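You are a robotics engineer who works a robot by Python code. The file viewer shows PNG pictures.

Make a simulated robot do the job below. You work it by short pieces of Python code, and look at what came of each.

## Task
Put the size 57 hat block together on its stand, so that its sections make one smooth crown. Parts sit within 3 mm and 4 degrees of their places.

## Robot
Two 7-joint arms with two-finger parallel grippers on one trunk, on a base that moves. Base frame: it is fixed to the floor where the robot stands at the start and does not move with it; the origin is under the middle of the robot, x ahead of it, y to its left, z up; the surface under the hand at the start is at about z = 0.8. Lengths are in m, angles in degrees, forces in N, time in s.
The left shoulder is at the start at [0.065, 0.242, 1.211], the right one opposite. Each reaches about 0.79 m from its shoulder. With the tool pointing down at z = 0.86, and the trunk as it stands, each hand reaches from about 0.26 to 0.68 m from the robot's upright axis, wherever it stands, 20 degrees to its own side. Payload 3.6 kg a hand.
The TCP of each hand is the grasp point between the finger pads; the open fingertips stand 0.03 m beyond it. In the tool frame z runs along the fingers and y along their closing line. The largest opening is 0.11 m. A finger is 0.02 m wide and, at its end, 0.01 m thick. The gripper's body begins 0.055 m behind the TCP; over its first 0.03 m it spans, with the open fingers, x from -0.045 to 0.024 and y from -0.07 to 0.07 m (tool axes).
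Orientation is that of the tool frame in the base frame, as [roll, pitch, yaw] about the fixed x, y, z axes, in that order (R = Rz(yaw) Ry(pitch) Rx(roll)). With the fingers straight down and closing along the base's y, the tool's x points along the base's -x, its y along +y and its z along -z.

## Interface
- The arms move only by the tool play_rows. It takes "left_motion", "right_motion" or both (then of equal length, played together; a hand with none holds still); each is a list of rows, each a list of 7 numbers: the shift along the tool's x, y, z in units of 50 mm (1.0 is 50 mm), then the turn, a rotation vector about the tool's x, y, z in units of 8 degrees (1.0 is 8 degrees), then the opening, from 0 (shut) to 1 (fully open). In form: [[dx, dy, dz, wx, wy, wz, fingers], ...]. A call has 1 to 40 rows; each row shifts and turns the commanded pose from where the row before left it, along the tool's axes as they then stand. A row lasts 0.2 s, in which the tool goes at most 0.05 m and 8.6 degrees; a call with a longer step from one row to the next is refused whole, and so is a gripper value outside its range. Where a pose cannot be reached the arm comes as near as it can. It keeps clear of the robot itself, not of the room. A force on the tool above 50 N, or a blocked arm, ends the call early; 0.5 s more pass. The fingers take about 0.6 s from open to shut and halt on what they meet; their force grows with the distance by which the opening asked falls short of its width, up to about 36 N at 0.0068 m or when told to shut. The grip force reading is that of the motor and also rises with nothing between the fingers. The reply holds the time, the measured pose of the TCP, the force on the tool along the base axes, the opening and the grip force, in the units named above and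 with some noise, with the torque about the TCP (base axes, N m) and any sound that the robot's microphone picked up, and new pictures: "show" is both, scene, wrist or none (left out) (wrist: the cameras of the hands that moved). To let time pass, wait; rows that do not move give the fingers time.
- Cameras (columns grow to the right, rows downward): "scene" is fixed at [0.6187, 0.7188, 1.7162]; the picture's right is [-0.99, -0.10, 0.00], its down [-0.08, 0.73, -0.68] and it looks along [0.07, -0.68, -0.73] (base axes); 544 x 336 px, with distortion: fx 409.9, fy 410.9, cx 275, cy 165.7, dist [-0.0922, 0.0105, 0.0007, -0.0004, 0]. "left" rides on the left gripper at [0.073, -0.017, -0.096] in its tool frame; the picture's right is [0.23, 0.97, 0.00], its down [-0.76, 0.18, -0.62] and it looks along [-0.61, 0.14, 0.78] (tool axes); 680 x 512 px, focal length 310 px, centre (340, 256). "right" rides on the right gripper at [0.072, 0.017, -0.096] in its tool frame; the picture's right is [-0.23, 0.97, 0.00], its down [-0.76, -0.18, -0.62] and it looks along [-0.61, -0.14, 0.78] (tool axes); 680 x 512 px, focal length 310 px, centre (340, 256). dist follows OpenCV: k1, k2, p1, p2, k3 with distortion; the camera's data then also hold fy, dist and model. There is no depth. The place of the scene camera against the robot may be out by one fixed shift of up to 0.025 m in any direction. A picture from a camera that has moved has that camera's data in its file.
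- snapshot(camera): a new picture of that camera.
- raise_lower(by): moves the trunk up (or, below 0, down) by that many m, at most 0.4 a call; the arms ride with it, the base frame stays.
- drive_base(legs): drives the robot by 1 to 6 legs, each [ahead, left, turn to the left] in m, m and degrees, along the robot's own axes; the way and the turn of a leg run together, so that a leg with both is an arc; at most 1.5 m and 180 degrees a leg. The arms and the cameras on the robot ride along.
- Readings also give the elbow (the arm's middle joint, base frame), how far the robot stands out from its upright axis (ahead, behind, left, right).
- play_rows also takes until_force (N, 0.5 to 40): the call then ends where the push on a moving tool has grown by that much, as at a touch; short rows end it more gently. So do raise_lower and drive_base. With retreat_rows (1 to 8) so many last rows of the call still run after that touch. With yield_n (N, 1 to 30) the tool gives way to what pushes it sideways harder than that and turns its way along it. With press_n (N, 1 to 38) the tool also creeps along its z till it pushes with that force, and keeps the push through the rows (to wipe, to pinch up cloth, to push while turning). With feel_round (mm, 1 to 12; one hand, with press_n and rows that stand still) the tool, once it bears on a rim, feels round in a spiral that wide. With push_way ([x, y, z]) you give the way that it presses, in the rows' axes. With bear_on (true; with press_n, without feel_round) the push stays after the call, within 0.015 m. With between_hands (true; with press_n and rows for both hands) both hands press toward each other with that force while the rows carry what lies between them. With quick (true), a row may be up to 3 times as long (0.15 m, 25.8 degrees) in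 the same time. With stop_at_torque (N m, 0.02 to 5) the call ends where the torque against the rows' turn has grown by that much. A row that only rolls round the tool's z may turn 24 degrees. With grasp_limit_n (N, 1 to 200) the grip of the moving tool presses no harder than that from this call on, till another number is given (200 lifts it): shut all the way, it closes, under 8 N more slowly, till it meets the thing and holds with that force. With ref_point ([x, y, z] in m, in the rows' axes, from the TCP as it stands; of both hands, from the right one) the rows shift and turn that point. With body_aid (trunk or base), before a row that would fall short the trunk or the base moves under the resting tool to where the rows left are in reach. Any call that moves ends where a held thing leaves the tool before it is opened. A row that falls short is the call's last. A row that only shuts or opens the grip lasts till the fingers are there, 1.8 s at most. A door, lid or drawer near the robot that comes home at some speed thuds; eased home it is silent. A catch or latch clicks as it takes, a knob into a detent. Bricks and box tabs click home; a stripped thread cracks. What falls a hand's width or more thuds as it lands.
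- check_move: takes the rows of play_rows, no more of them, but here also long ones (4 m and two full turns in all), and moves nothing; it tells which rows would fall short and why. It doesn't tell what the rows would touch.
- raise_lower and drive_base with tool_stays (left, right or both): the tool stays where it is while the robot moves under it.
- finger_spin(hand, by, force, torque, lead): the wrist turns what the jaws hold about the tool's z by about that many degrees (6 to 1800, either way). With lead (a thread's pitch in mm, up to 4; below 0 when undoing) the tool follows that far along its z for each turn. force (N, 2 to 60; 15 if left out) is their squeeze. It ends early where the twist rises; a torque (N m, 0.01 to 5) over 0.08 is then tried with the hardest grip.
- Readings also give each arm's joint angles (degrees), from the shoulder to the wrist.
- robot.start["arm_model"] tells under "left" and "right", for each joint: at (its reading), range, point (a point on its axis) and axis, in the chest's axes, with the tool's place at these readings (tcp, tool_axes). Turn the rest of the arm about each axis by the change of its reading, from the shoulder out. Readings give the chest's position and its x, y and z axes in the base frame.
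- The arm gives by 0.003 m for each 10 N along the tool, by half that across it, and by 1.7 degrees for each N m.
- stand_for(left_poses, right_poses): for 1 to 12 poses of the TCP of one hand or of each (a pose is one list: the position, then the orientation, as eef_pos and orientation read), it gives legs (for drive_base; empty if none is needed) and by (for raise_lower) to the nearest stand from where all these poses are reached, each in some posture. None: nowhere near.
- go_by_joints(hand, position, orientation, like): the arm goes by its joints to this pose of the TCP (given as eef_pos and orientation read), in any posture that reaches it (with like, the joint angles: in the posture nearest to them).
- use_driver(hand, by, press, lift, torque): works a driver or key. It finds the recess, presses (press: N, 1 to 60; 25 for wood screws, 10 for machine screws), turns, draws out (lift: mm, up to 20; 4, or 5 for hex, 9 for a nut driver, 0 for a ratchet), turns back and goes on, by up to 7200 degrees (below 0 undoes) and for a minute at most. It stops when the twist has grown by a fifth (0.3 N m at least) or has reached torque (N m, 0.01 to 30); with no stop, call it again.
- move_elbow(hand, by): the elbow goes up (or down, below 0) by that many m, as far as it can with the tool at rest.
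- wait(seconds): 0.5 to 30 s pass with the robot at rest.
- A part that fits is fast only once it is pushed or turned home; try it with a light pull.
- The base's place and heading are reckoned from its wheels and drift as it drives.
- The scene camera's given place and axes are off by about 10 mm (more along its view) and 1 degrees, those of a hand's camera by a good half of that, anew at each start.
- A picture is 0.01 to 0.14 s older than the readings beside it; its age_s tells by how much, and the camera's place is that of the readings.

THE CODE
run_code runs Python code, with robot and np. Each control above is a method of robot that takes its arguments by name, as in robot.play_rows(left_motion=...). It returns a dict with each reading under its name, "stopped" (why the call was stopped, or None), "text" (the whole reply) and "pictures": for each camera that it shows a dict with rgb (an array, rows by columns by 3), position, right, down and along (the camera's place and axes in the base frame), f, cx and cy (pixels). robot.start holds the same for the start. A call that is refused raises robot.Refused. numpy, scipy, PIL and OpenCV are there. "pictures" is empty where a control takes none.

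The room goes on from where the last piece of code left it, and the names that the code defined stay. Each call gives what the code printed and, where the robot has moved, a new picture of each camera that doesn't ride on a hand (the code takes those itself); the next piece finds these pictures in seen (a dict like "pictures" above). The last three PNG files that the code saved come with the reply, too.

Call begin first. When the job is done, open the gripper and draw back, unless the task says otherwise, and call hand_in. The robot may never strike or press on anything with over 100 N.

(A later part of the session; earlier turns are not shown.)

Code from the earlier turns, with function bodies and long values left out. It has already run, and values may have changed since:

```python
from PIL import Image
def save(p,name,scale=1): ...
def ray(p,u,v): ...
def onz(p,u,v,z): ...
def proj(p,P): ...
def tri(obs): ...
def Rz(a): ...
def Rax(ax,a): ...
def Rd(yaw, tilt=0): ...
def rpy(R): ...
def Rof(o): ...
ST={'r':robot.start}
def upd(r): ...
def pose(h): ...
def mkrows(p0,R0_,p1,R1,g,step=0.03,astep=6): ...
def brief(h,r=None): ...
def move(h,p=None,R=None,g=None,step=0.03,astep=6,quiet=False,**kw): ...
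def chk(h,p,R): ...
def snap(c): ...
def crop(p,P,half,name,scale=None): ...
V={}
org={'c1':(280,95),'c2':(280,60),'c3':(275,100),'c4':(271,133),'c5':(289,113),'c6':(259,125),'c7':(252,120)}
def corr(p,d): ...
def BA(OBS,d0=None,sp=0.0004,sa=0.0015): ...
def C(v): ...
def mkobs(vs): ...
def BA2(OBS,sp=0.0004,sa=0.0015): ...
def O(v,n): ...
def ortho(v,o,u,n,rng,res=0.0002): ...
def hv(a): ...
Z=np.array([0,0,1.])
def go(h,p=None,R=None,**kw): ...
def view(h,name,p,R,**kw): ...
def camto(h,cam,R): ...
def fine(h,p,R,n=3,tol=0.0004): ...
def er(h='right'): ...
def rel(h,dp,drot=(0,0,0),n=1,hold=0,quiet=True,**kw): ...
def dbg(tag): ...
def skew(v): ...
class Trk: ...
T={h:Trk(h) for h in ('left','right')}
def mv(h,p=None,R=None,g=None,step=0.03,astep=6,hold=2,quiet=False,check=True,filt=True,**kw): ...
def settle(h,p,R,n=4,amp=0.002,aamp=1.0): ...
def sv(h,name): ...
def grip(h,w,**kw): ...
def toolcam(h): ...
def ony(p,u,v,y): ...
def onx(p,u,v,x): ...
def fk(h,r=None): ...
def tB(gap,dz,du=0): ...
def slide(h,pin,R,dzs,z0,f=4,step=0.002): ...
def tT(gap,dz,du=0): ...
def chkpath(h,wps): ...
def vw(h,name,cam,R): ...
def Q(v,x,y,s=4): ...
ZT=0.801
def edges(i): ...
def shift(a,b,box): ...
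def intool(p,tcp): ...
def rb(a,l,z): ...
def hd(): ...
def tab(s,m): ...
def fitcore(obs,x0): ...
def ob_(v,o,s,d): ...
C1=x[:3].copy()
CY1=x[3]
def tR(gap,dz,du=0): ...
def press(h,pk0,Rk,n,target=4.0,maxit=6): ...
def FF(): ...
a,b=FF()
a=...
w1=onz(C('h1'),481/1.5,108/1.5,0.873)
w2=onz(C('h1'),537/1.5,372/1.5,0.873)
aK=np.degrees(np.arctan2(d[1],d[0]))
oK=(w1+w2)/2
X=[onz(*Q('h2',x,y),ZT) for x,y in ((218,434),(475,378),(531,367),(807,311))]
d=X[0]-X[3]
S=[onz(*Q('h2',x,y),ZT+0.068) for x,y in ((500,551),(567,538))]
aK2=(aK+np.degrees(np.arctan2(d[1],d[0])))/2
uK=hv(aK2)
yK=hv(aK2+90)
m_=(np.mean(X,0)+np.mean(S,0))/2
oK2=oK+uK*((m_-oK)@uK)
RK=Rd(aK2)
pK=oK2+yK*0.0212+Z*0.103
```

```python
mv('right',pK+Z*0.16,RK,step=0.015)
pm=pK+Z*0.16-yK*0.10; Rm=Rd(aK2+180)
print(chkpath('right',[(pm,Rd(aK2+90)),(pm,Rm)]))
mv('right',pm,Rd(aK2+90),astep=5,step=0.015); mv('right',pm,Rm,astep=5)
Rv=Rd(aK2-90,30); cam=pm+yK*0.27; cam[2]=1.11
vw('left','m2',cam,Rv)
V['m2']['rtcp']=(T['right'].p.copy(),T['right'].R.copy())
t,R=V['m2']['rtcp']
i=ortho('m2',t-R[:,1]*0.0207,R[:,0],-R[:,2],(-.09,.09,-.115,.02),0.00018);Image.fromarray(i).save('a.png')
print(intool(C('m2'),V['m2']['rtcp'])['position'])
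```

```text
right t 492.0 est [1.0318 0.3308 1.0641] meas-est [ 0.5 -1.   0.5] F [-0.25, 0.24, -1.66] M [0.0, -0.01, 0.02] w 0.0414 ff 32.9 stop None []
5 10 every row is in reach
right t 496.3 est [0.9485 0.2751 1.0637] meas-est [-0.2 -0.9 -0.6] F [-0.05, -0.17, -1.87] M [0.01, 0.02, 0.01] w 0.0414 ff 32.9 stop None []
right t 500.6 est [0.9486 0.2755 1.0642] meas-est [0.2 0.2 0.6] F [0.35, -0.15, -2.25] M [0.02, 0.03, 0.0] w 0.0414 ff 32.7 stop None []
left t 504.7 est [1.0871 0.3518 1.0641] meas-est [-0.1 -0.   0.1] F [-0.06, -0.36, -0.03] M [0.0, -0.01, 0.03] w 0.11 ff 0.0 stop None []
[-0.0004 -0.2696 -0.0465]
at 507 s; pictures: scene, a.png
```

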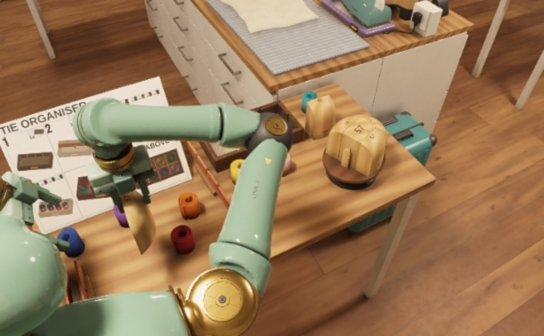

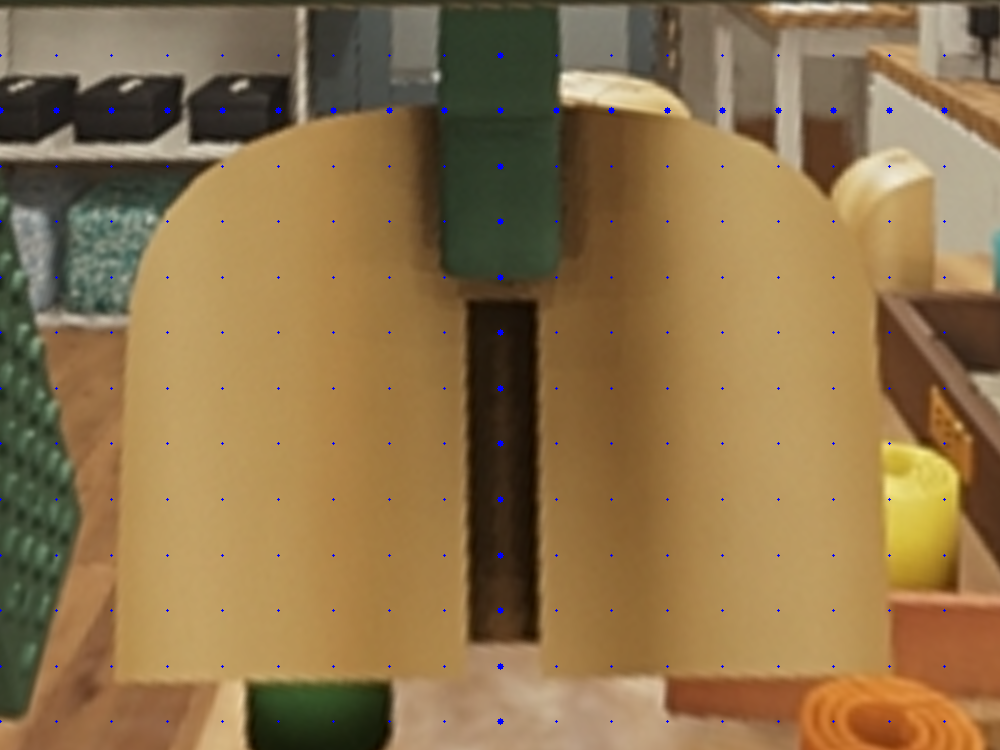

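```python
mv('left',rb(0.44,0.24,1.08),Rd(hd()-40))
mv('right',pm+Z*0.03,Rd(aK2+90),astep=5); mv('right',rb(0.44,-0.28,1.11),Rd(CY1-90),astep=5,step=0.015)
x,y,h=ST['r']['robot x, y, heading']
d=Rz(h).T@(tab(0.36,0.335)-[x,y,0]);print(d)
r=upd(robot.drive_base(legs=[[float(d[0]),float(d[1]),0]])); print(r['stopped'],r['robot x, y, heading'],r['right_eef_pos'],r['right_width'])
upd(robot.wait(seconds=0.5))
for h in T: T[h].reset()
sv('right','h7'); print(shift('h6','h7',(312,228,348,270)))
nL=hv(CY1)
cam=C1+nL*0.16; cam[2]=1.15
vw('left','p1',cam,Rd(CY1+180,0)); crop(V['p1'],C1+Z*0.06+nL*0.02,125,'a.png',4)
cam=C1+nL*0.34; cam[2]=1.05
vw('left','p2',cam,Rd(CY1+180,30)); crop(V['p2'],C1+Z*0.06+nL*0.04,100,'b.png',5)
```

```text
left t 510.0 est [1.2989 0.4958 1.0796] meas-est [-0.3 -0.2 -0.5] F [0.15, 0.24, 0.11] M [0.01, 0.0, 0.01] w 0.11 ff 0.2 stop None []
right t 514.3 est [0.9487 0.2755 1.0937] meas-est [ 0.5  0.1 -0.8] F [0.31, 0.01, -1.67] M [0.03, -0.02, 0.01] w 0.0414 ff 33.0 stop None []
right t 517.9 est [0.8776 0.1908 1.1106] meas-est [-0.8 -0.5  1.3] F [-0.3, 0.07, -2.11] M [-0.01, 0.01, -0.01] w 0.0414 ff 32.9 stop None []
[-0.0076 -0.623   0.    ]
None [0.3401, 0.3556, -54.1] [0.3693, -0.1686, 1.1116] 0.0414
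(np.float64(0.06), np.float64(-0.04), 0.86)
left t 525.3 est [ 0.5458 -0.0321  1.0534] meas-est [-0.2 -0.3 -0.3] F [-0.51, -0.26, 0.11] M [0.0, -0.03, -0.01] w 0.11 ff 0.1 stop None []
a.png origin 180 87 scale 4
left t 529.4 est [0.623  0.0882 1.0043] meas-est [0.2 0.5 0.7] F [-0.13, 0.37, 0.24] M [0.0, 0.0, 0.02] w 0.11 ff 0.2 stop None []
b.png origin 199 142 scale 5
at 531 s; pictures: scene, a.png, b.png
```

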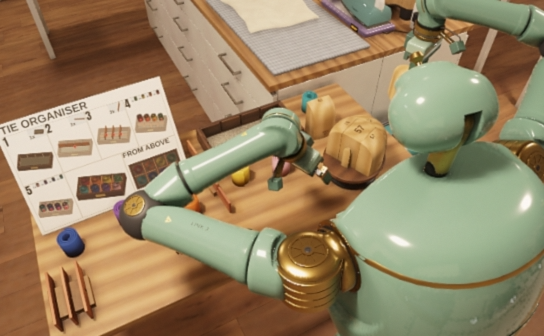

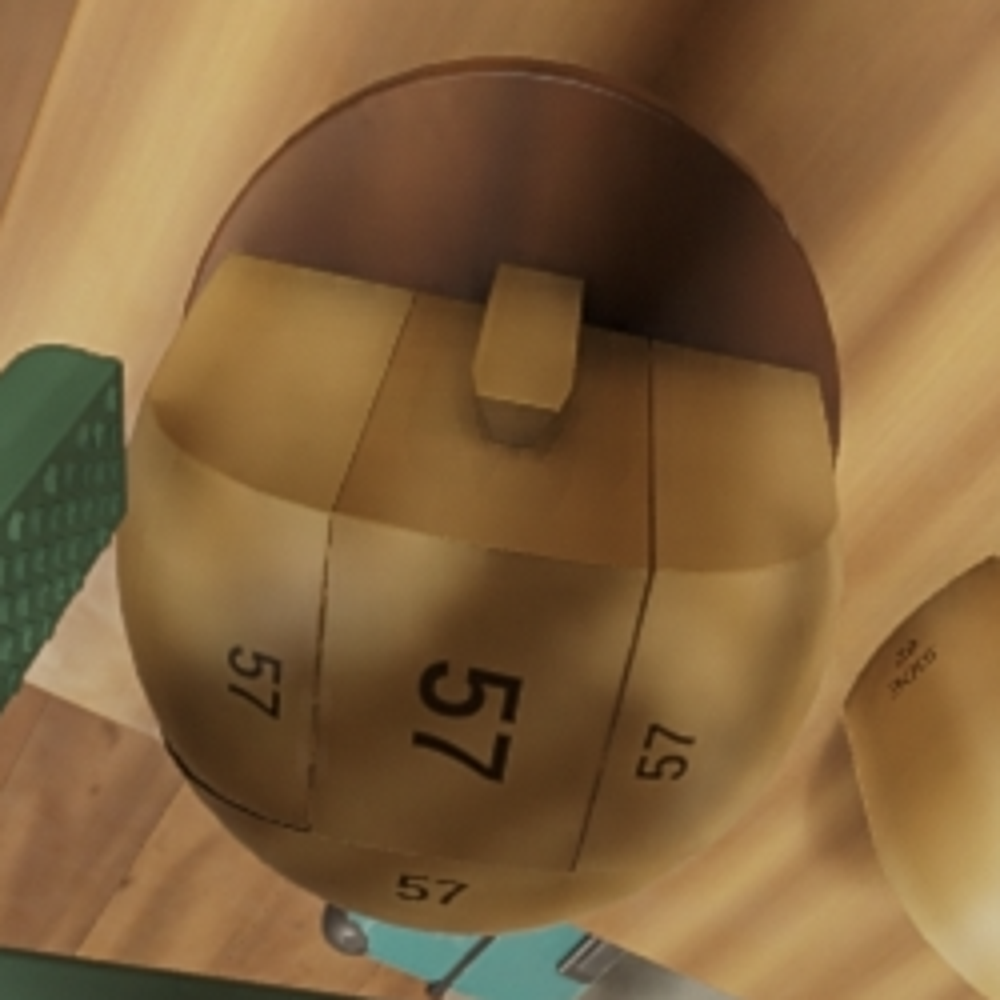

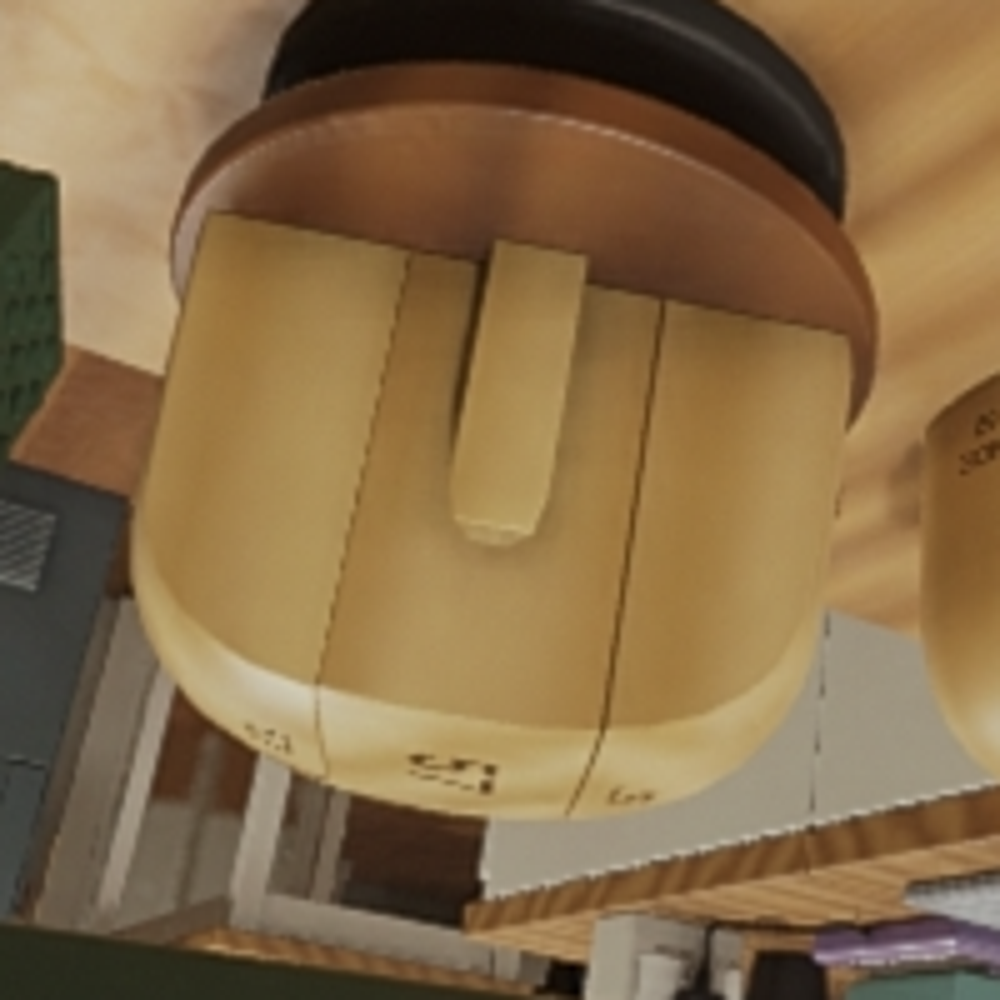

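```python
o2=ob_('p1',(180,87),4,dict(BL=(332,511),TL=(651,570),bBL=(416,296),bTL=(652,339),Lo0=(499,264),Lo1=(585,280),oBL=(231,254),oTL=(819,375),BR=(308,830),TR=(572,871)))
o3=ob_('p2',(199,142),5,dict(BL=(319,683),TL=(604,728),bBL=(411,253),bTL=(665,300),Lo0=(496,240),Lo1=(587,256),oBL=(209,211),oTL=(850,336)))
fitcore(o2,[*C1,CY1]);fitcore(o3,[*C1,CY1]);x=fitcore(o2+o3,[*C1,CY1])
C2=x[:3].copy();C2[2]=0.8625;CY2=x[3]
nL=hv(CY2); RL=Rd(CY2-90); uL=hv(CY2+90)
def tL(gap,dz,du=0): return C2+nL*(0.040+0.0207+gap)+uL*(du-0.0005)+Z*(0.103+dz)
print(RL[:,0],uL)
print(chkpath('right',[(tL(0.008,0.14),RL),(tL(0.0,0.028),RL),(tL(0.0,0.10),RL)]))
mv('right',tL(0.010,0.140),RL,step=0.015)
settle('right',tL(0.010,0.126),RL,6)
mv('right',tL(0.007,0.080),RL,until_force=3)
sv('right','p3'); save(V['p3'],'a.png',1.5)
sv('left','p4')
i1=ortho('p4',C2+nL*0.047,uL,Z,(-.09,.09,0.06,.14),0.00018)
i2=ortho('p4',C2+nL*0.040,uL,Z,(-.09,.09,-0.01,.05),0.00018)
Image.fromarray(np.vstack([i1,i2])).save('b.png')
```

```text
fit [ 0.4897 -0.0972  0.8611 57.7808] rms 0.56
fit [ 0.4886 -0.0975  0.8628 58.2425] rms 0.5
fit [ 0.49   -0.0963  0.8632 57.98  ] rms 0.79
[-0.8479  0.5302  0.    ] [-0.8479  0.5302  0.    ]
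3 5 6 every row is in reach
right t 535.0 est [ 0.5275 -0.0367  1.1049] meas-est [-0.3 -0.1 -0.5] F [0.51, -0.02, -2.23] M [-0.02, 0.02, 0.0] w 0.0414 ff 33.0 stop None []
settled (array([0.27, 0.27, 0.28]), array([0.07, 0.07, 0.07]))
right t 543.0 est [ 0.5264 -0.0391  1.0454] meas-est [ 0.4  0.5 -0.4] F [-0.1, 0.13, -2.33] M [0.02, -0.03, -0.02] w 0.0414 ff 32.7 stop None []
at 543 s; pictures: scene, a.png, b.png
```

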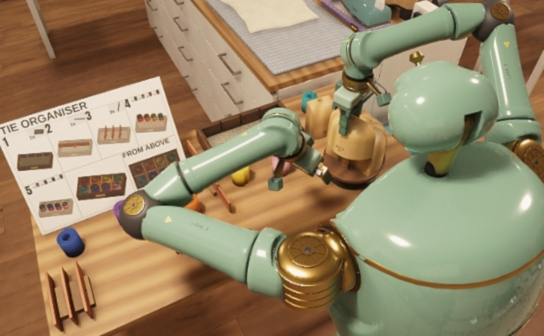

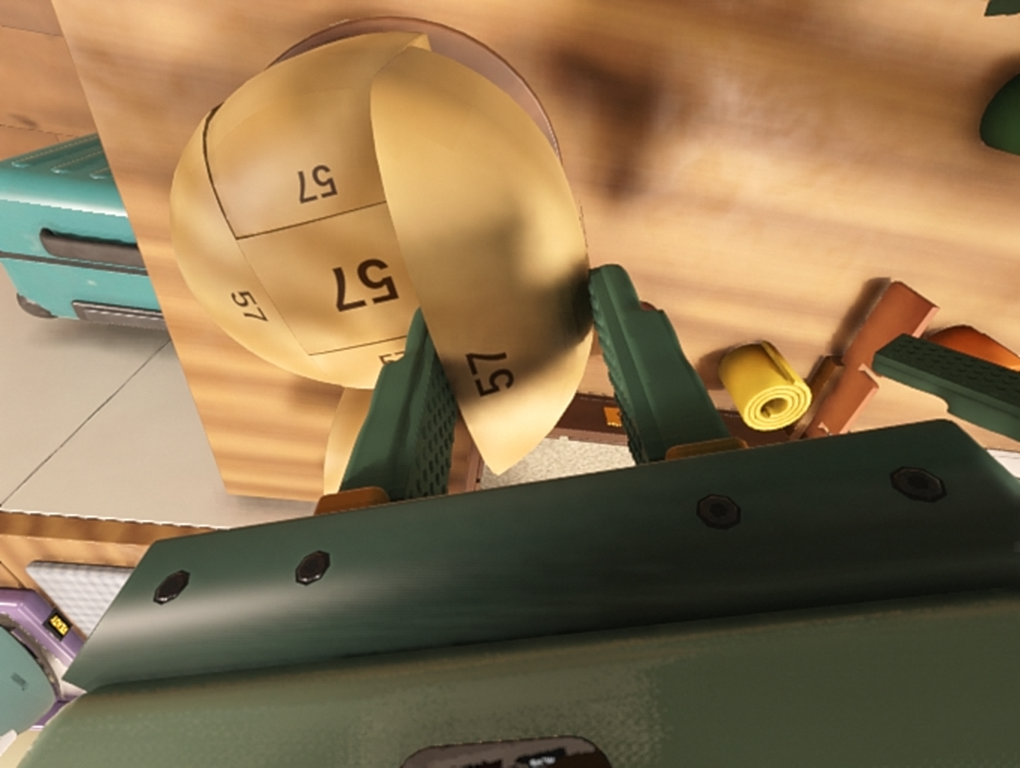

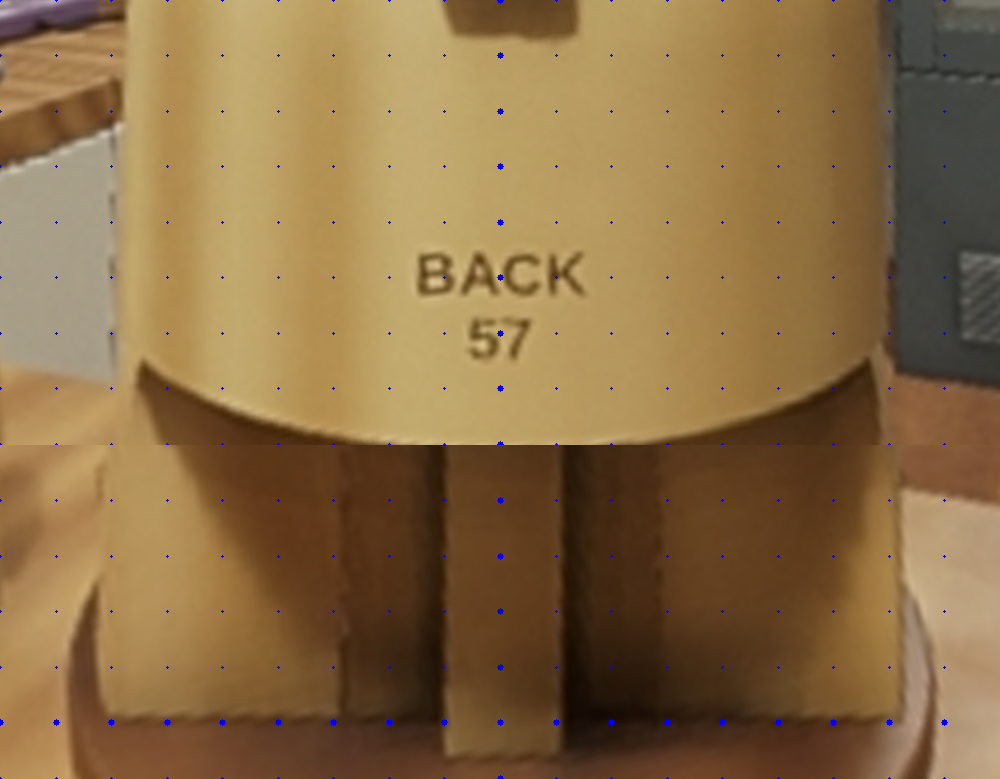

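```python
mv('right',tL(0.004,0.080),RL,filt=False,until_force=2.5,step=0.002)
for g_ in (0.003,0.002,0.001,0.0,-0.001,-0.002,-0.003):
    r=mv('right',tL(g_,0.080),RL,filt=False,step=0.001,check=False,hold=5,quiet=True)
    F=np.array(r['right_mean force']);M=np.array(r['right_moment']);print(g_,round(F@nL,2),round(F@uL,2),F[2],M)
    if F@nL>1.5: break
sv('right','p5'); print(shift('h6','p5',(312,228,348,270)))
```

```text
right t 544.0 est [ 0.5247 -0.0417  1.0455] meas-est [-0.8  1.2 -0.5] F [0.18, 0.16, -1.99] M [0.01, 0.0, 0.0] w 0.0414 ff 32.8 stop None []
0.003 0.14 -0.05 -2.63 [0.04 0.02 0.  ]
0.002 1.37 -0.17 -1.69 [ 0.13 -0.15  0.1 ]
0.001 3.26 -0.45 -1.83 [ 0.23 -0.25  0.11]
(np.float64(0.19), np.float64(0.03), 0.87)
at 548 s; pictures: scene
```

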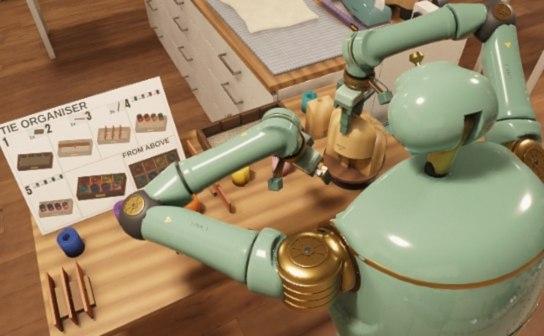

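```python
RL=Rz(0.4)@RL
pin=tL(0.0027,0.080)
mv('right',pin,RL,filt=False,step=0.001,check=False,hold=4)
z0=C2[2]+0.103
slide('right',pin,RL,(0.066,0.058,0.050,0.040,0.026),z0,f=3)
print('dz',T['right'].p[2]-z0)
sv('right','p6'); print(shift('h6','p6',(312,228,348,270))); save(V['p6'],'a.png',1.5)
Rk=Rd(CY2+180,62)
print(chkpath('left',[(C2+nL*0.21+Z*0.09,Rd(CY2+180,40)),(C2+nL*0.19+Z*0.075,Rk),(C2+nL*0.11+Z*0.075,Rk),(C2+nL*0.11+Z*0.04,Rk),(C2+nL*0.17+Z*0.05,Rk)]))
```

```text
right t 549.1 est [ 0.5241 -0.0428  1.0455] meas-est [ 0.9 -1.6  0.6] F [0.81, 1.04, -1.65] M [0.13, -0.05, -0.02] w 0.0414 ff 32.9 stop None []
right t 551.1 est [ 0.5241 -0.0428  1.0315] meas-est [-2.   1.2  0.7] F [1.23, 1.27, -1.78] M [0.14, -0.07, -0.01] w 0.0414 ff 32.9 stop None []
right t 552.5 est [ 0.5241 -0.0428  1.0235] meas-est [ 0.4 -0.3  0.9] F [0.49, 0.96, -1.66] M [0.13, -0.09, -0.05] w 0.0414 ff 32.8 stop None []
right t 553.9 est [ 0.5241 -0.0428  1.0155] meas-est [-0.3 -0.5 -1.4] F [0.21, 1.05, -1.95] M [0.14, -0.05, -0.05] w 0.0414 ff 32.9 stop None []
right t 555.5 est [ 0.5241 -0.0428  1.0055] meas-est [ 0.1 -0.  -0.4] F [0.44, 1.24, -1.87] M [0.12, -0.01, -0.08] w 0.0414 ff 32.5 stop None []
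right t 556.8 est [ 0.5241 -0.0426  1.0025] meas-est [0. 0. 0.] F [1.1, 1.3, -3.3] M [0.22, -0.2, -0.03] w 0.0414 ff 32.9 stop stopped in row 4 (right hand): the force on the tool changed by as much as was asked; the commanded pose now lies on the row's line, as far along as the tool got []
dz 0.03699999999999992
(np.float64(0.26), np.float64(0.19), 0.87)
1 3 4 5 6 left hand would fall short: row 2, 3 (row 2: joint 4 at its end (1 is at the shoulder); short by 0.005 m and 6.0 degrees; another posture of the arm reaches the last pose; with body_aid the robot looks for a place from which the rows are in reach)
at 557 s; pictures: scene, a.png
```

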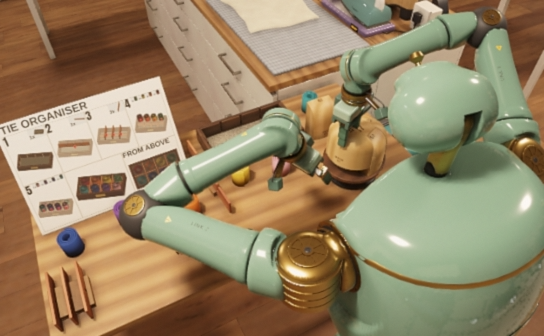

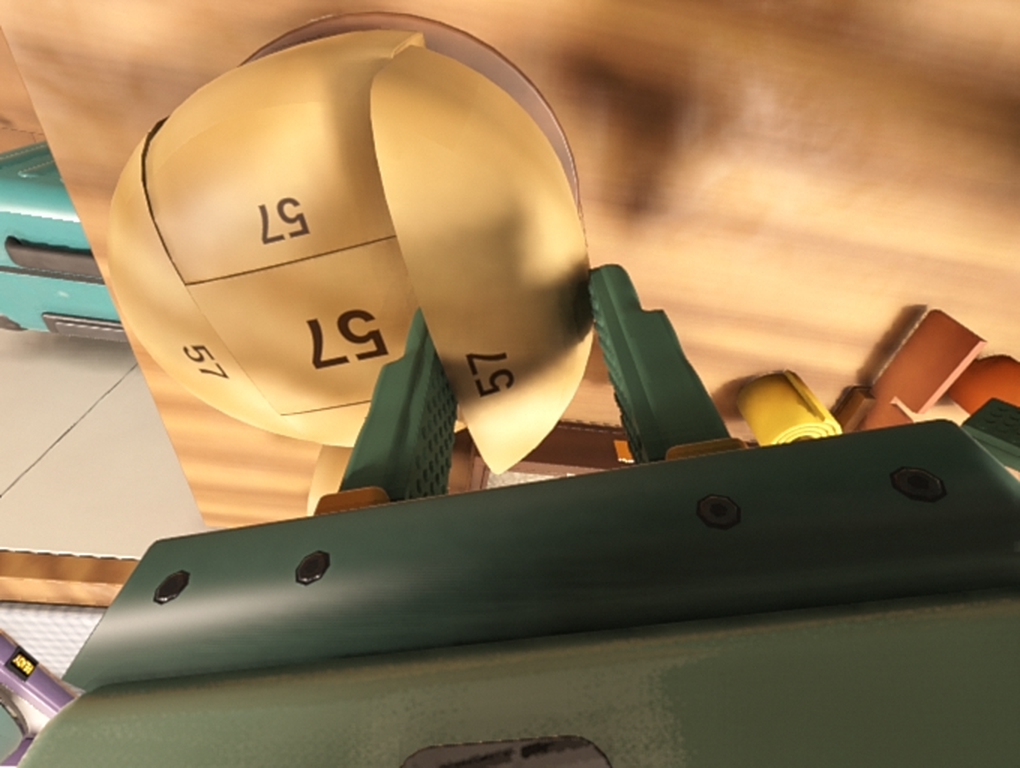

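```python
pin=tL(0.0031,0.080)
mv('right',[pin[0],pin[1],T['right'].p[2]],RL,filt=False,check=False,hold=4)
slide('right',pin,RL,(0.033,0.026),z0,f=3.5,step=0.001)
print('dz',T['right'].p[2]-z0)
print(ST['r']['left_joint angles'])
for dy,tilt in ((0,55),(15,62),(25,62),(35,62)):
    Rk=Rd(CY2+180+dy,tilt)
    print(dy,tilt,chkpath('left',[(C2+nL*0.19+Z*0.09,Rd(CY2+180+dy,40)),(C2+nL*0.16+Z*0.075,Rk),(C2+nL*0.11+Z*0.075,Rk),(C2+nL*0.11+Z*0.04,Rk),(C2+nL*0.16+Z*0.05,Rk)])[:150])
```

```text
right t 557.8 est [ 0.5243 -0.0425  1.0025] meas-est [-0.8  0.4  0.1] F [0.24, 0.35, -2.04] M [0.01, -0.05, -0.01] w 0.0414 ff 33.3 stop None []
right t 559.2 est [ 0.5243 -0.0425  0.9985] meas-est [ 0.2 -0.1  0.5] F [0.75, 1.79, -1.91] M [0.11, -0.06, -0.05] w 0.0414 ff 32.6 stop None []
right t 560.5 est [ 0.5239 -0.043   0.9963] meas-est [0. 0. 0.] F [2.0, 2.3, -0.9] M [0.13, -0.1, -0.07] w 0.0414 ff 33.0 stop stopped in row 4 (right hand): the force on the tool changed by as much as was asked; the commanded pose now lies on the row's line, as far along as the tool got []
dz 0.03079999999999994
[94.6, 43.7, -68.4, 138.6, 113.3, -93.3, 53.7]
1 2 3 4 5 0 55 every row is in reach
1 3 4 5 6 15 62 left hand would fall short: row 1, 2, 3 (row 1: joint 4 at its end (1 is at the shoulder); short by 0.011 m and 3.0 degrees; another posture of the ar
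2 4 5 6 7 25 62 left hand would fall short: row 2, 3, 4, 7 (row 2: joint 4 at its end (1 is at the shoulder); short by 0.028 m and 12.0 degrees; the last pose is in r
2 4 5 6 7 35 62 left hand would fall short: row 1, 2, 3, 4, 7 (row 1: joint 4 at its end (1 is at the shoulder); short by 0.004 m and 2.0 degrees; the last pose is in
at 560 s; pictures: scene
```

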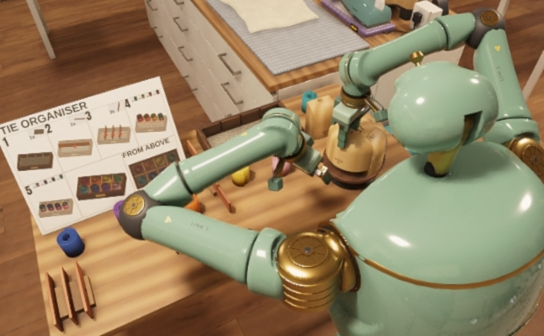

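```python
mv('right',T['right'].p+Z*0.0015,RL,filt=False,check=False,hold=4)
dy,tilt=-12,60
Rk=Rd(CY2+180+dy,tilt)
off=-(Rk[:,2]*0.03)@uL*uL   # keep the fingertip on the centre line
wp=[(C2+nL*0.19+Z*0.09+off,Rd(CY2+180+dy,40)),(C2+nL*0.16+Z*0.075+off,Rk),(C2+nL*0.11+Z*0.075+off,Rk),(C2+nL*0.11+Z*0.04+off,Rk),(C2+nL*0.16+Z*0.05+off,Rk)]
tx=chkpath('left',wp);print(tx)
if 'short' not in tx:
    mv('left',*wp[0],g=0.0)
    mv('left',*wp[1],astep=4)
    mv('left',C2+nL*0.135+Z*0.075+off,Rk,until_force=3)
    sv('left','p7'); save(V['p7'],'a.png',1.5)
    sv('right','p8'); save(V['p8'],'b.png',1.5)
```

```text
right t 561.5 est [ 0.5243 -0.0425  0.9978] meas-est [-1.   0.7  0.6] F [0.7, 0.83, -2.58] M [0.1, -0.11, -0.08] w 0.0414 ff 33.5 stop None []
1 2 3 4 5 every row is in reach
left t 562.6 est [0.5956 0.062  0.9526] meas-est [0.6 0.4 0.6] F [0.08, -0.91, -0.21] M [0.02, 0.0, -0.01] w 0.0 ff 22.3 stop None []
left t 564.3 est [0.5794 0.0368 0.9377] meas-est [-0.2  1.2  1.2] F [-0.13, -0.33, 0.32] M [-0.02, 0.0, 0.01] w 0.0 ff 22.2 stop None []
left t 565.9 est [0.5659 0.0153 0.9375] meas-est [-1.2 -0.   0.2] F [-0.26, 0.1, -0.2] M [-0.01, 0.01, 0.0] w 0.0 ff 22.2 stop None []
at 566 s; pictures: scene, a.png, b.png
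```

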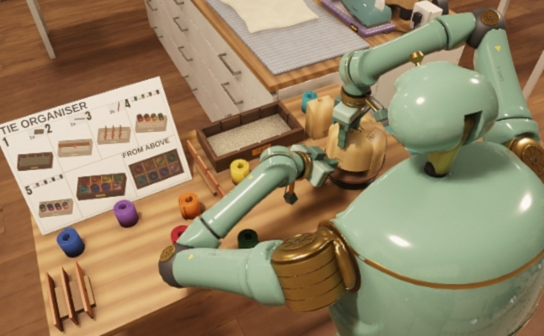

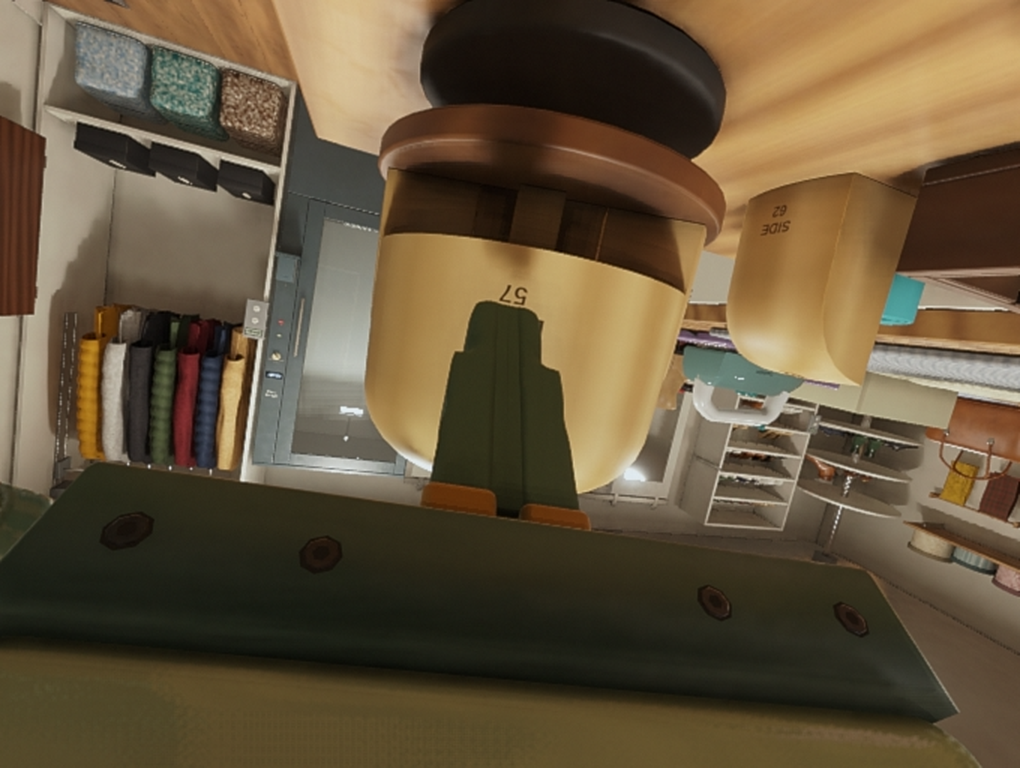

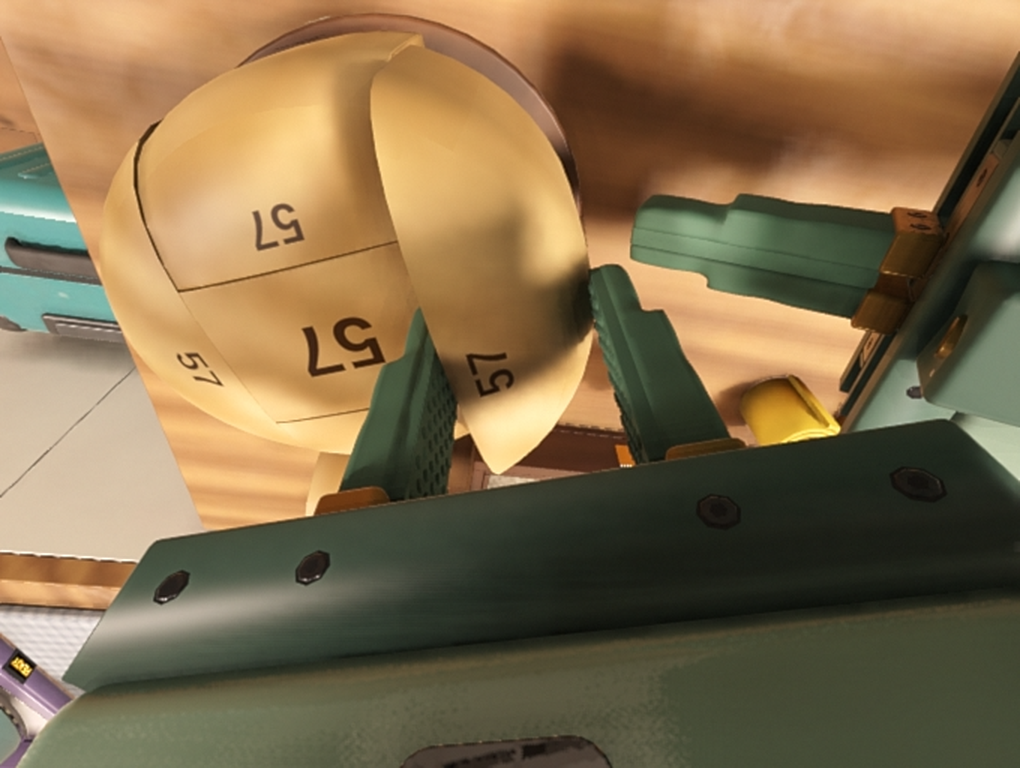

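```python
print('elbow',ST['r']['left_elbow']); assert ST['r']['left_elbow'][2]>0.99
press('left',T['left'].p.copy(),Rk,nL,target=4.8,maxit=7)
a,b=FF(); print('right n',round(a@nL,2),a[2],'left n',round(b@nL,2),b[2])
```

```text
elbow [0.8457, 0.3509, 0.9451]
Traceback (most recent call last):
  File "code77", line 2, in <module>
    print('elbow',ST['r']['left_elbow']); assert ST['r']['left_elbow'][2]>0.99
                                                 ^^^^^^^^^^^^^^^^^^^^^^^^^^^^^
AssertionError
at 566 s; pictures: none, as the robot has not moved
```

```python
r=upd(robot.move_elbow(hand='left',by=0.10)); print(r['stopped'],r['left_elbow'],r['left_eef_pos'],T['left'].p,r['left_joint angles'],r['right_contact_force'])
p_=T['left'].p
print(chkpath('left',[(p_-nL*0.025,Rk),(p_-nL*0.025-Z*0.035,Rk),(p_+nL*0.02-Z*0.025,Rk)]))
```

```text
None [0.8864, 0.3361, 1.0355] [0.5667, 0.0152, 0.9374] [0.5659 0.0153 0.9375] [83.3, 42.3, -86.7, 129.9, 71.2, -37.8, 22.9] [0.5, 1.2, -3.6]
1 2 3 every row is in reach
at 567 s; pictures: scene
```

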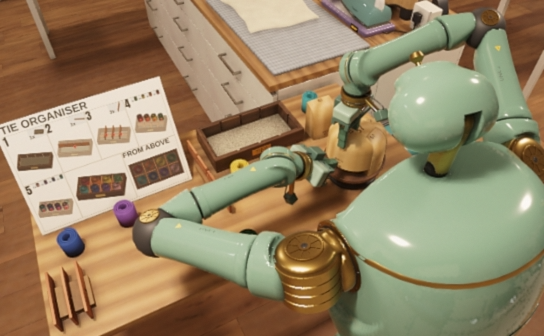

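```python
press('left',T['left'].p.copy(),Rk,nL,target=4.8,maxit=7)
a,b=FF(); print('right n',round(a@nL,2),a[2],'left n',round(b@nL,2),b[2],ST['r']['left_elbow'])
```

```text
left t 569.7 est [0.5575 0.0013 0.9387] meas-est [0. 0. 0.] F [1.0, 1.3, -0.7] M [0.01, -0.05, 0.01] w 0.0 ff 21.8 stop stopped in row 10 (left hand): the force on the tool changed by as much as was asked; the commanded pose now lies on the row's line, as far along as the tool got []
touch after -0.01634751494047209
0.76 [0.4  0.65 0.18] other [0.81, 0.92, -2.38]
2.47 [ 1.96  1.69 -1.09] other [-0.24, 0.32, -2.03]
2.18 [ 1.65  1.54 -0.97] other [-0.2, 0.55, -1.69]
4.13 [3.56 2.64 0.4 ] other [-0.54, 0.17, -1.89]
6.15 [3.79 4.88 0.12] other [-0.7, -0.62, -2.43]
right n -0.76 -2.47 left n 6.19 0.3 [0.8806, 0.3188, 1.0335]
at 577 s; pictures: scene
```

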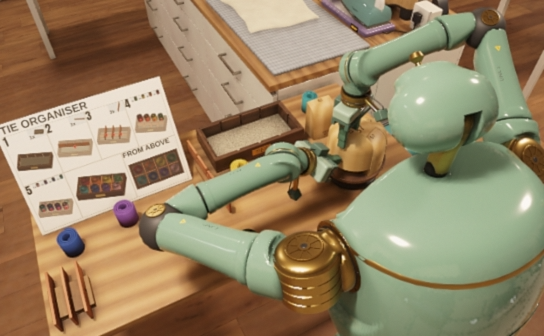

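```python
grip('right',0.050)
a,b=FF(); print('right n',round(a@nL,2),a[2],'left n',round(b@nL,2),b[2])
mv('right',T['right'].p+Z*0.05+nL*0.001,RL,until_force=5,check=False)
sv('left','p9')
pk1=T['left'].p.copy()
for dz in (0.007,0.014,0.021,0.027,0.031,0.034):
    r=mv('left',pk1-Z*dz,Rk,filt=False,check=False,quiet=True,step=0.002,hold=4)
    a=np.array(r['left_mean force']);print(dz,round(a@nL,2),a[2],r['stopped'],r['left_elbow'][2],[l for l in r['text'].split('\n') if 'sound' in l])
    if a[2]>3.0: break
sv('left','p10'); save(V['p10'],'a.png',1.5)
sv('right','p11'); save(V['p11'],'b.png',1.5)
```

```text
right t 578.2 pos [0.5225, -0.0423, 0.9972] ori [179.9, -0.1, 148.5] F [0.6, -0.2, -0.2] M [-0.02, 0.02, -0.01] w 0.0499 ff 0.0 stop None
right n 0.11 0.1 left n 4.02 -0.46
right t 581.6 est [ 0.524  -0.0415  1.0477] meas-est [-0.7  0.1 -0.1] F [-0.34, 0.07, 0.3] M [0.0, 0.02, 0.0] w 0.0499 ff 0.1 stop None []
0.007 1.63 1.03 None 1.0244 []
0.014 3.03 1.95 None 1.0227 []
0.021 4.01 2.13 None 1.0193 []
0.027 3.93 2.03 None 1.0162 []
0.031 5.83 3.51 None 1.0147 []
at 590 s; pictures: scene, a.png, b.png
```

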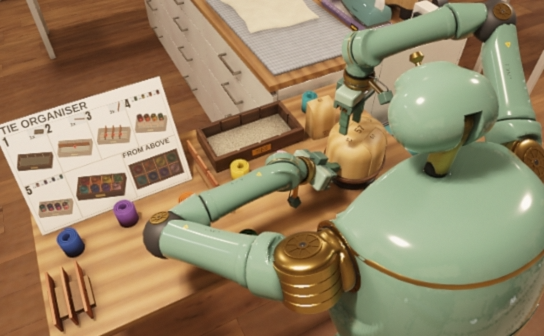

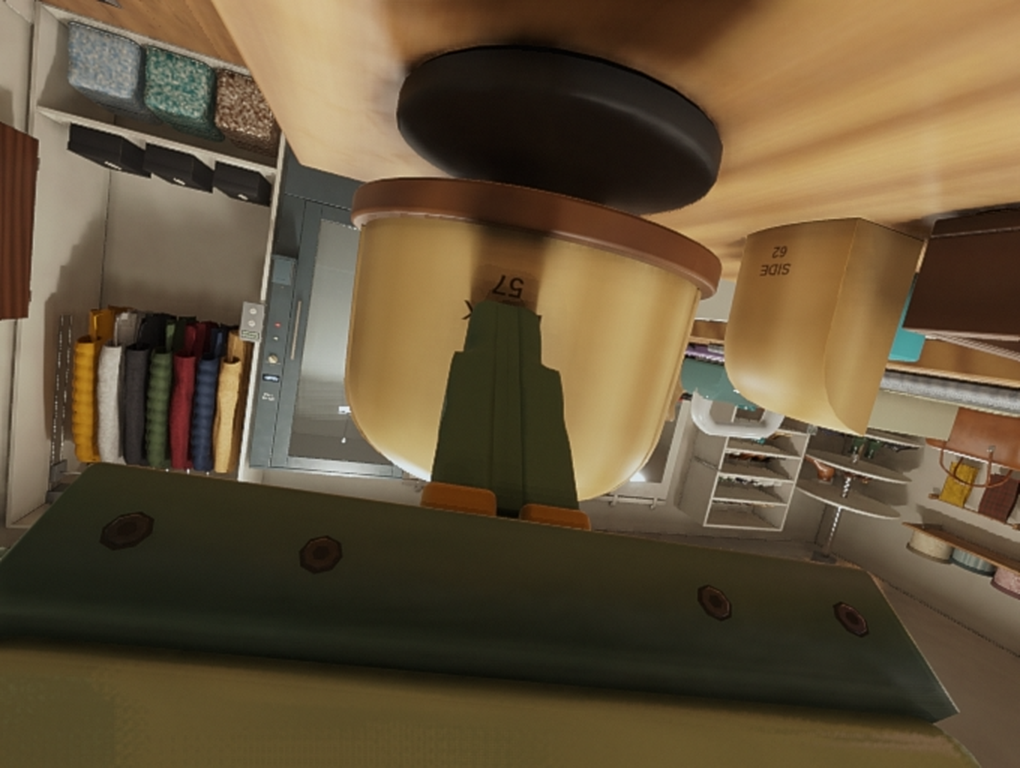

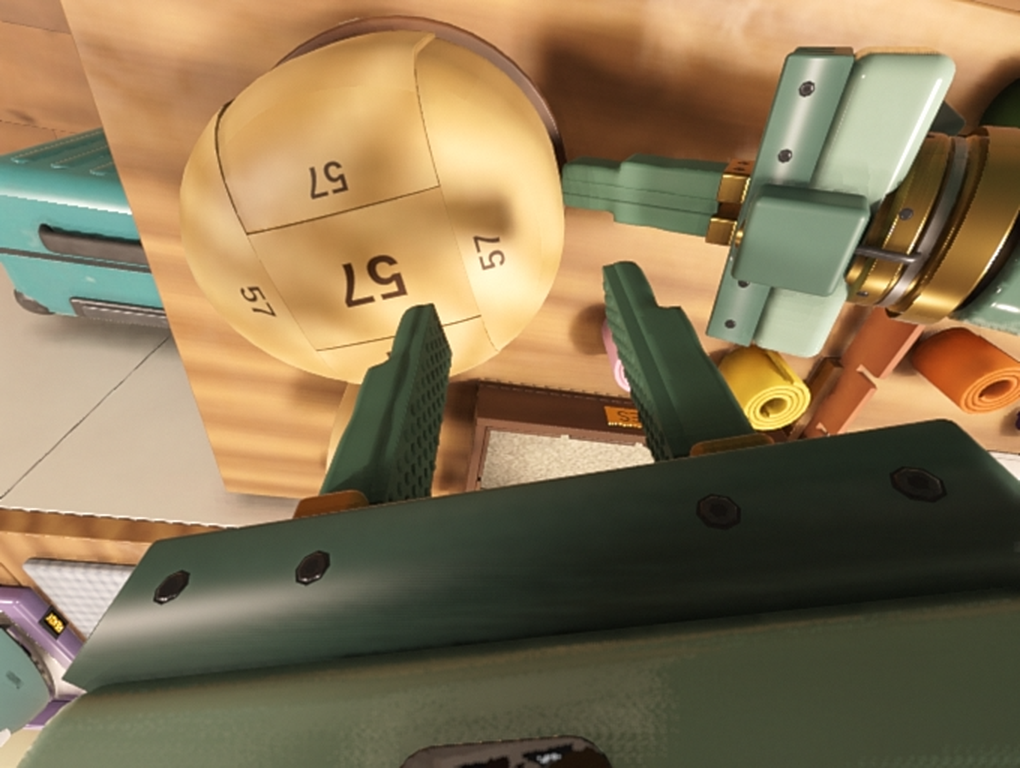

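```python
mv('left',T['left'].p+nL*0.045+Z*0.03,Rk,step=0.01)
mv('left',C2+nL*0.21+Z*0.19,Rd(CY2+180,15))
mv('left',rb(0.42,0.26,1.08),Rd(hd()-30),g=1.0)
mv('right',g=1.0)
vw('right','f1',C2+Z*0.33,Rd(CY2-90,-25))
i=ortho('f1',C2+Z*0.085,hv(CY2),hv(CY2+90),(-.11,.11,-.095,.095),0.0002);Image.fromarray(i).save('a.png')
vw('right','f2',C2-nL*0.22+Z*0.22,Rd(CY2,12)); crop(V['f2'],C2+Z*0.05,125,'b.png',4)
mv('right',C2+Z*0.22-nL*0.05,Rd(CY2+45))
print(chkpath('right',[(camto('right',C2-uL*0.19+Z*0.24,Rd(CY2+90,8)),Rd(CY2+90,8))]))
```

```text
left t 591.2 est [0.5793 0.0373 0.9368] meas-est [-0.5 -0.3  0.3] F [0.04, 0.1, 0.09] M [0.02, 0.03, -0.02] w 0.0 ff 22.5 stop None []
left t 593.5 est [0.6013 0.0824 1.0532] meas-est [0.4 0.5 0.9] F [0.34, 0.24, -0.11] M [-0.01, 0.0, 0.05] w 0.0 ff 22.1 stop None []
left t 595.7 est [0.7974 0.1683 1.0803] meas-est [0.3 0.3 0.2] F [0.6, -0.06, 0.21] M [0.01, 0.0, 0.0] w 0.1099 ff 0.0 stop None []
right t 597.3 est [ 0.524  -0.0415  1.0477] meas-est [-0.3  0.1 -0.4] F [0.07, -0.2, -0.08] M [-0.02, -0.01, -0.02] w 0.1098 ff 0.0 stop None []
Traceback (most recent call last):
  File "code81", line 6, in <module>
    vw('right','f1',C2+Z*0.33,Rd(CY2-90,-25))
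    ~~^^^^^^^^^^^^^^^^^^^^^^^^^^^^^^^^^^^^^^^
  File "code44", line 4, in vw
    mv(h,camto(h,cam,R),R); mv(h,T[h].p+Z*0.001,Rz(0.7)@R,quiet=True,check=False);mv(h,camto(h,cam,R),R,quiet=True,check=False); upd(robot.wait(seconds=0.5)); return sv(h,name)
    ~~^^^^^^^^^^^^^^^^^^^^
  File "code24", line 28, in mv
    if 'short' in tx: raise RuntimeError(tx)
                      ^^^^^^^^^^^^^^^^^^^^^^
RuntimeError: right hand would fall short: row 3, 4 (row 3: joint 5 at its end (1 is at the shoulder); short by 0.021 m and 6.0 degrees; the last pose is in reach with the trunk moved by 0.05 m; with body_aid the robot looks for a place from which the rows are in reach)
at 597 s; pictures: scene
```

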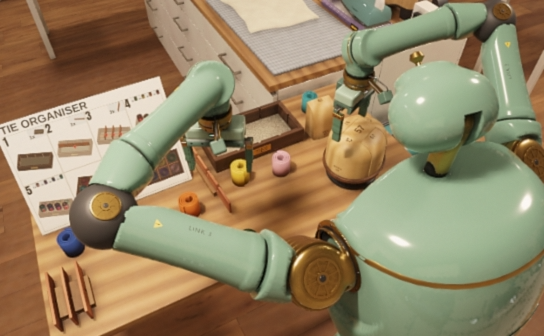

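```python
r=upd(robot.raise_lower(by=0.08)); print(r['stopped'],r['right_eef_pos'],r['left_eef_pos'])
upd(robot.wait(seconds=0.5))
for h in T: T[h].reset()
vw('right','f1',C2+Z*0.32,Rd(CY2-90,-22))
i=ortho('f1',C2+Z*0.085,hv(CY2),hv(CY2+90),(-.11,.11,-.095,.095),0.0002);Image.fromarray(i).save('a.png')
vw('right','f2',C2-nL*0.24+Z*0.22,Rd(CY2,12)); crop(V['f2'],C2+Z*0.05,125,'b.png',4)
vw('left','f3',C2+nL*0.20-uL*0.10+Z*0.22,Rd(CY2+155,12)); crop(V['f3'],C2+Z*0.05,125,'c.png',4)
```

```text
None [0.5239, -0.0417, 1.127] [0.7966, 0.168, 1.1592]
right t 601.0 est [ 0.5084 -0.1223  1.0649] meas-est [-0.4 -0.7 -0.1] F [-0.12, -0.26, 0.27] M [-0.01, -0.02, -0.02] w 0.1098 ff 0.1 stop None []
right t 606.8 est [ 0.4204 -0.2295  1.0017] meas-est [ 0.4 -0.1  0.2] F [-0.17, -0.85, -0.15] M [0.03, 0.0, 0.0] w 0.1098 ff 0.0 stop None []
b.png origin 258 151 scale 4
left t 611.4 est [ 0.6093 -0.0409  1.0057] meas-est [-0.4  0.3  0.6] F [-0.13, -0.78, -0.25] M [-0.01, -0.03, 0.0] w 0.1099 ff 0.0 stop None []
c.png origin 164 135 scale 4
at 613 s; pictures: scene, a.png, b.png, c.png
```

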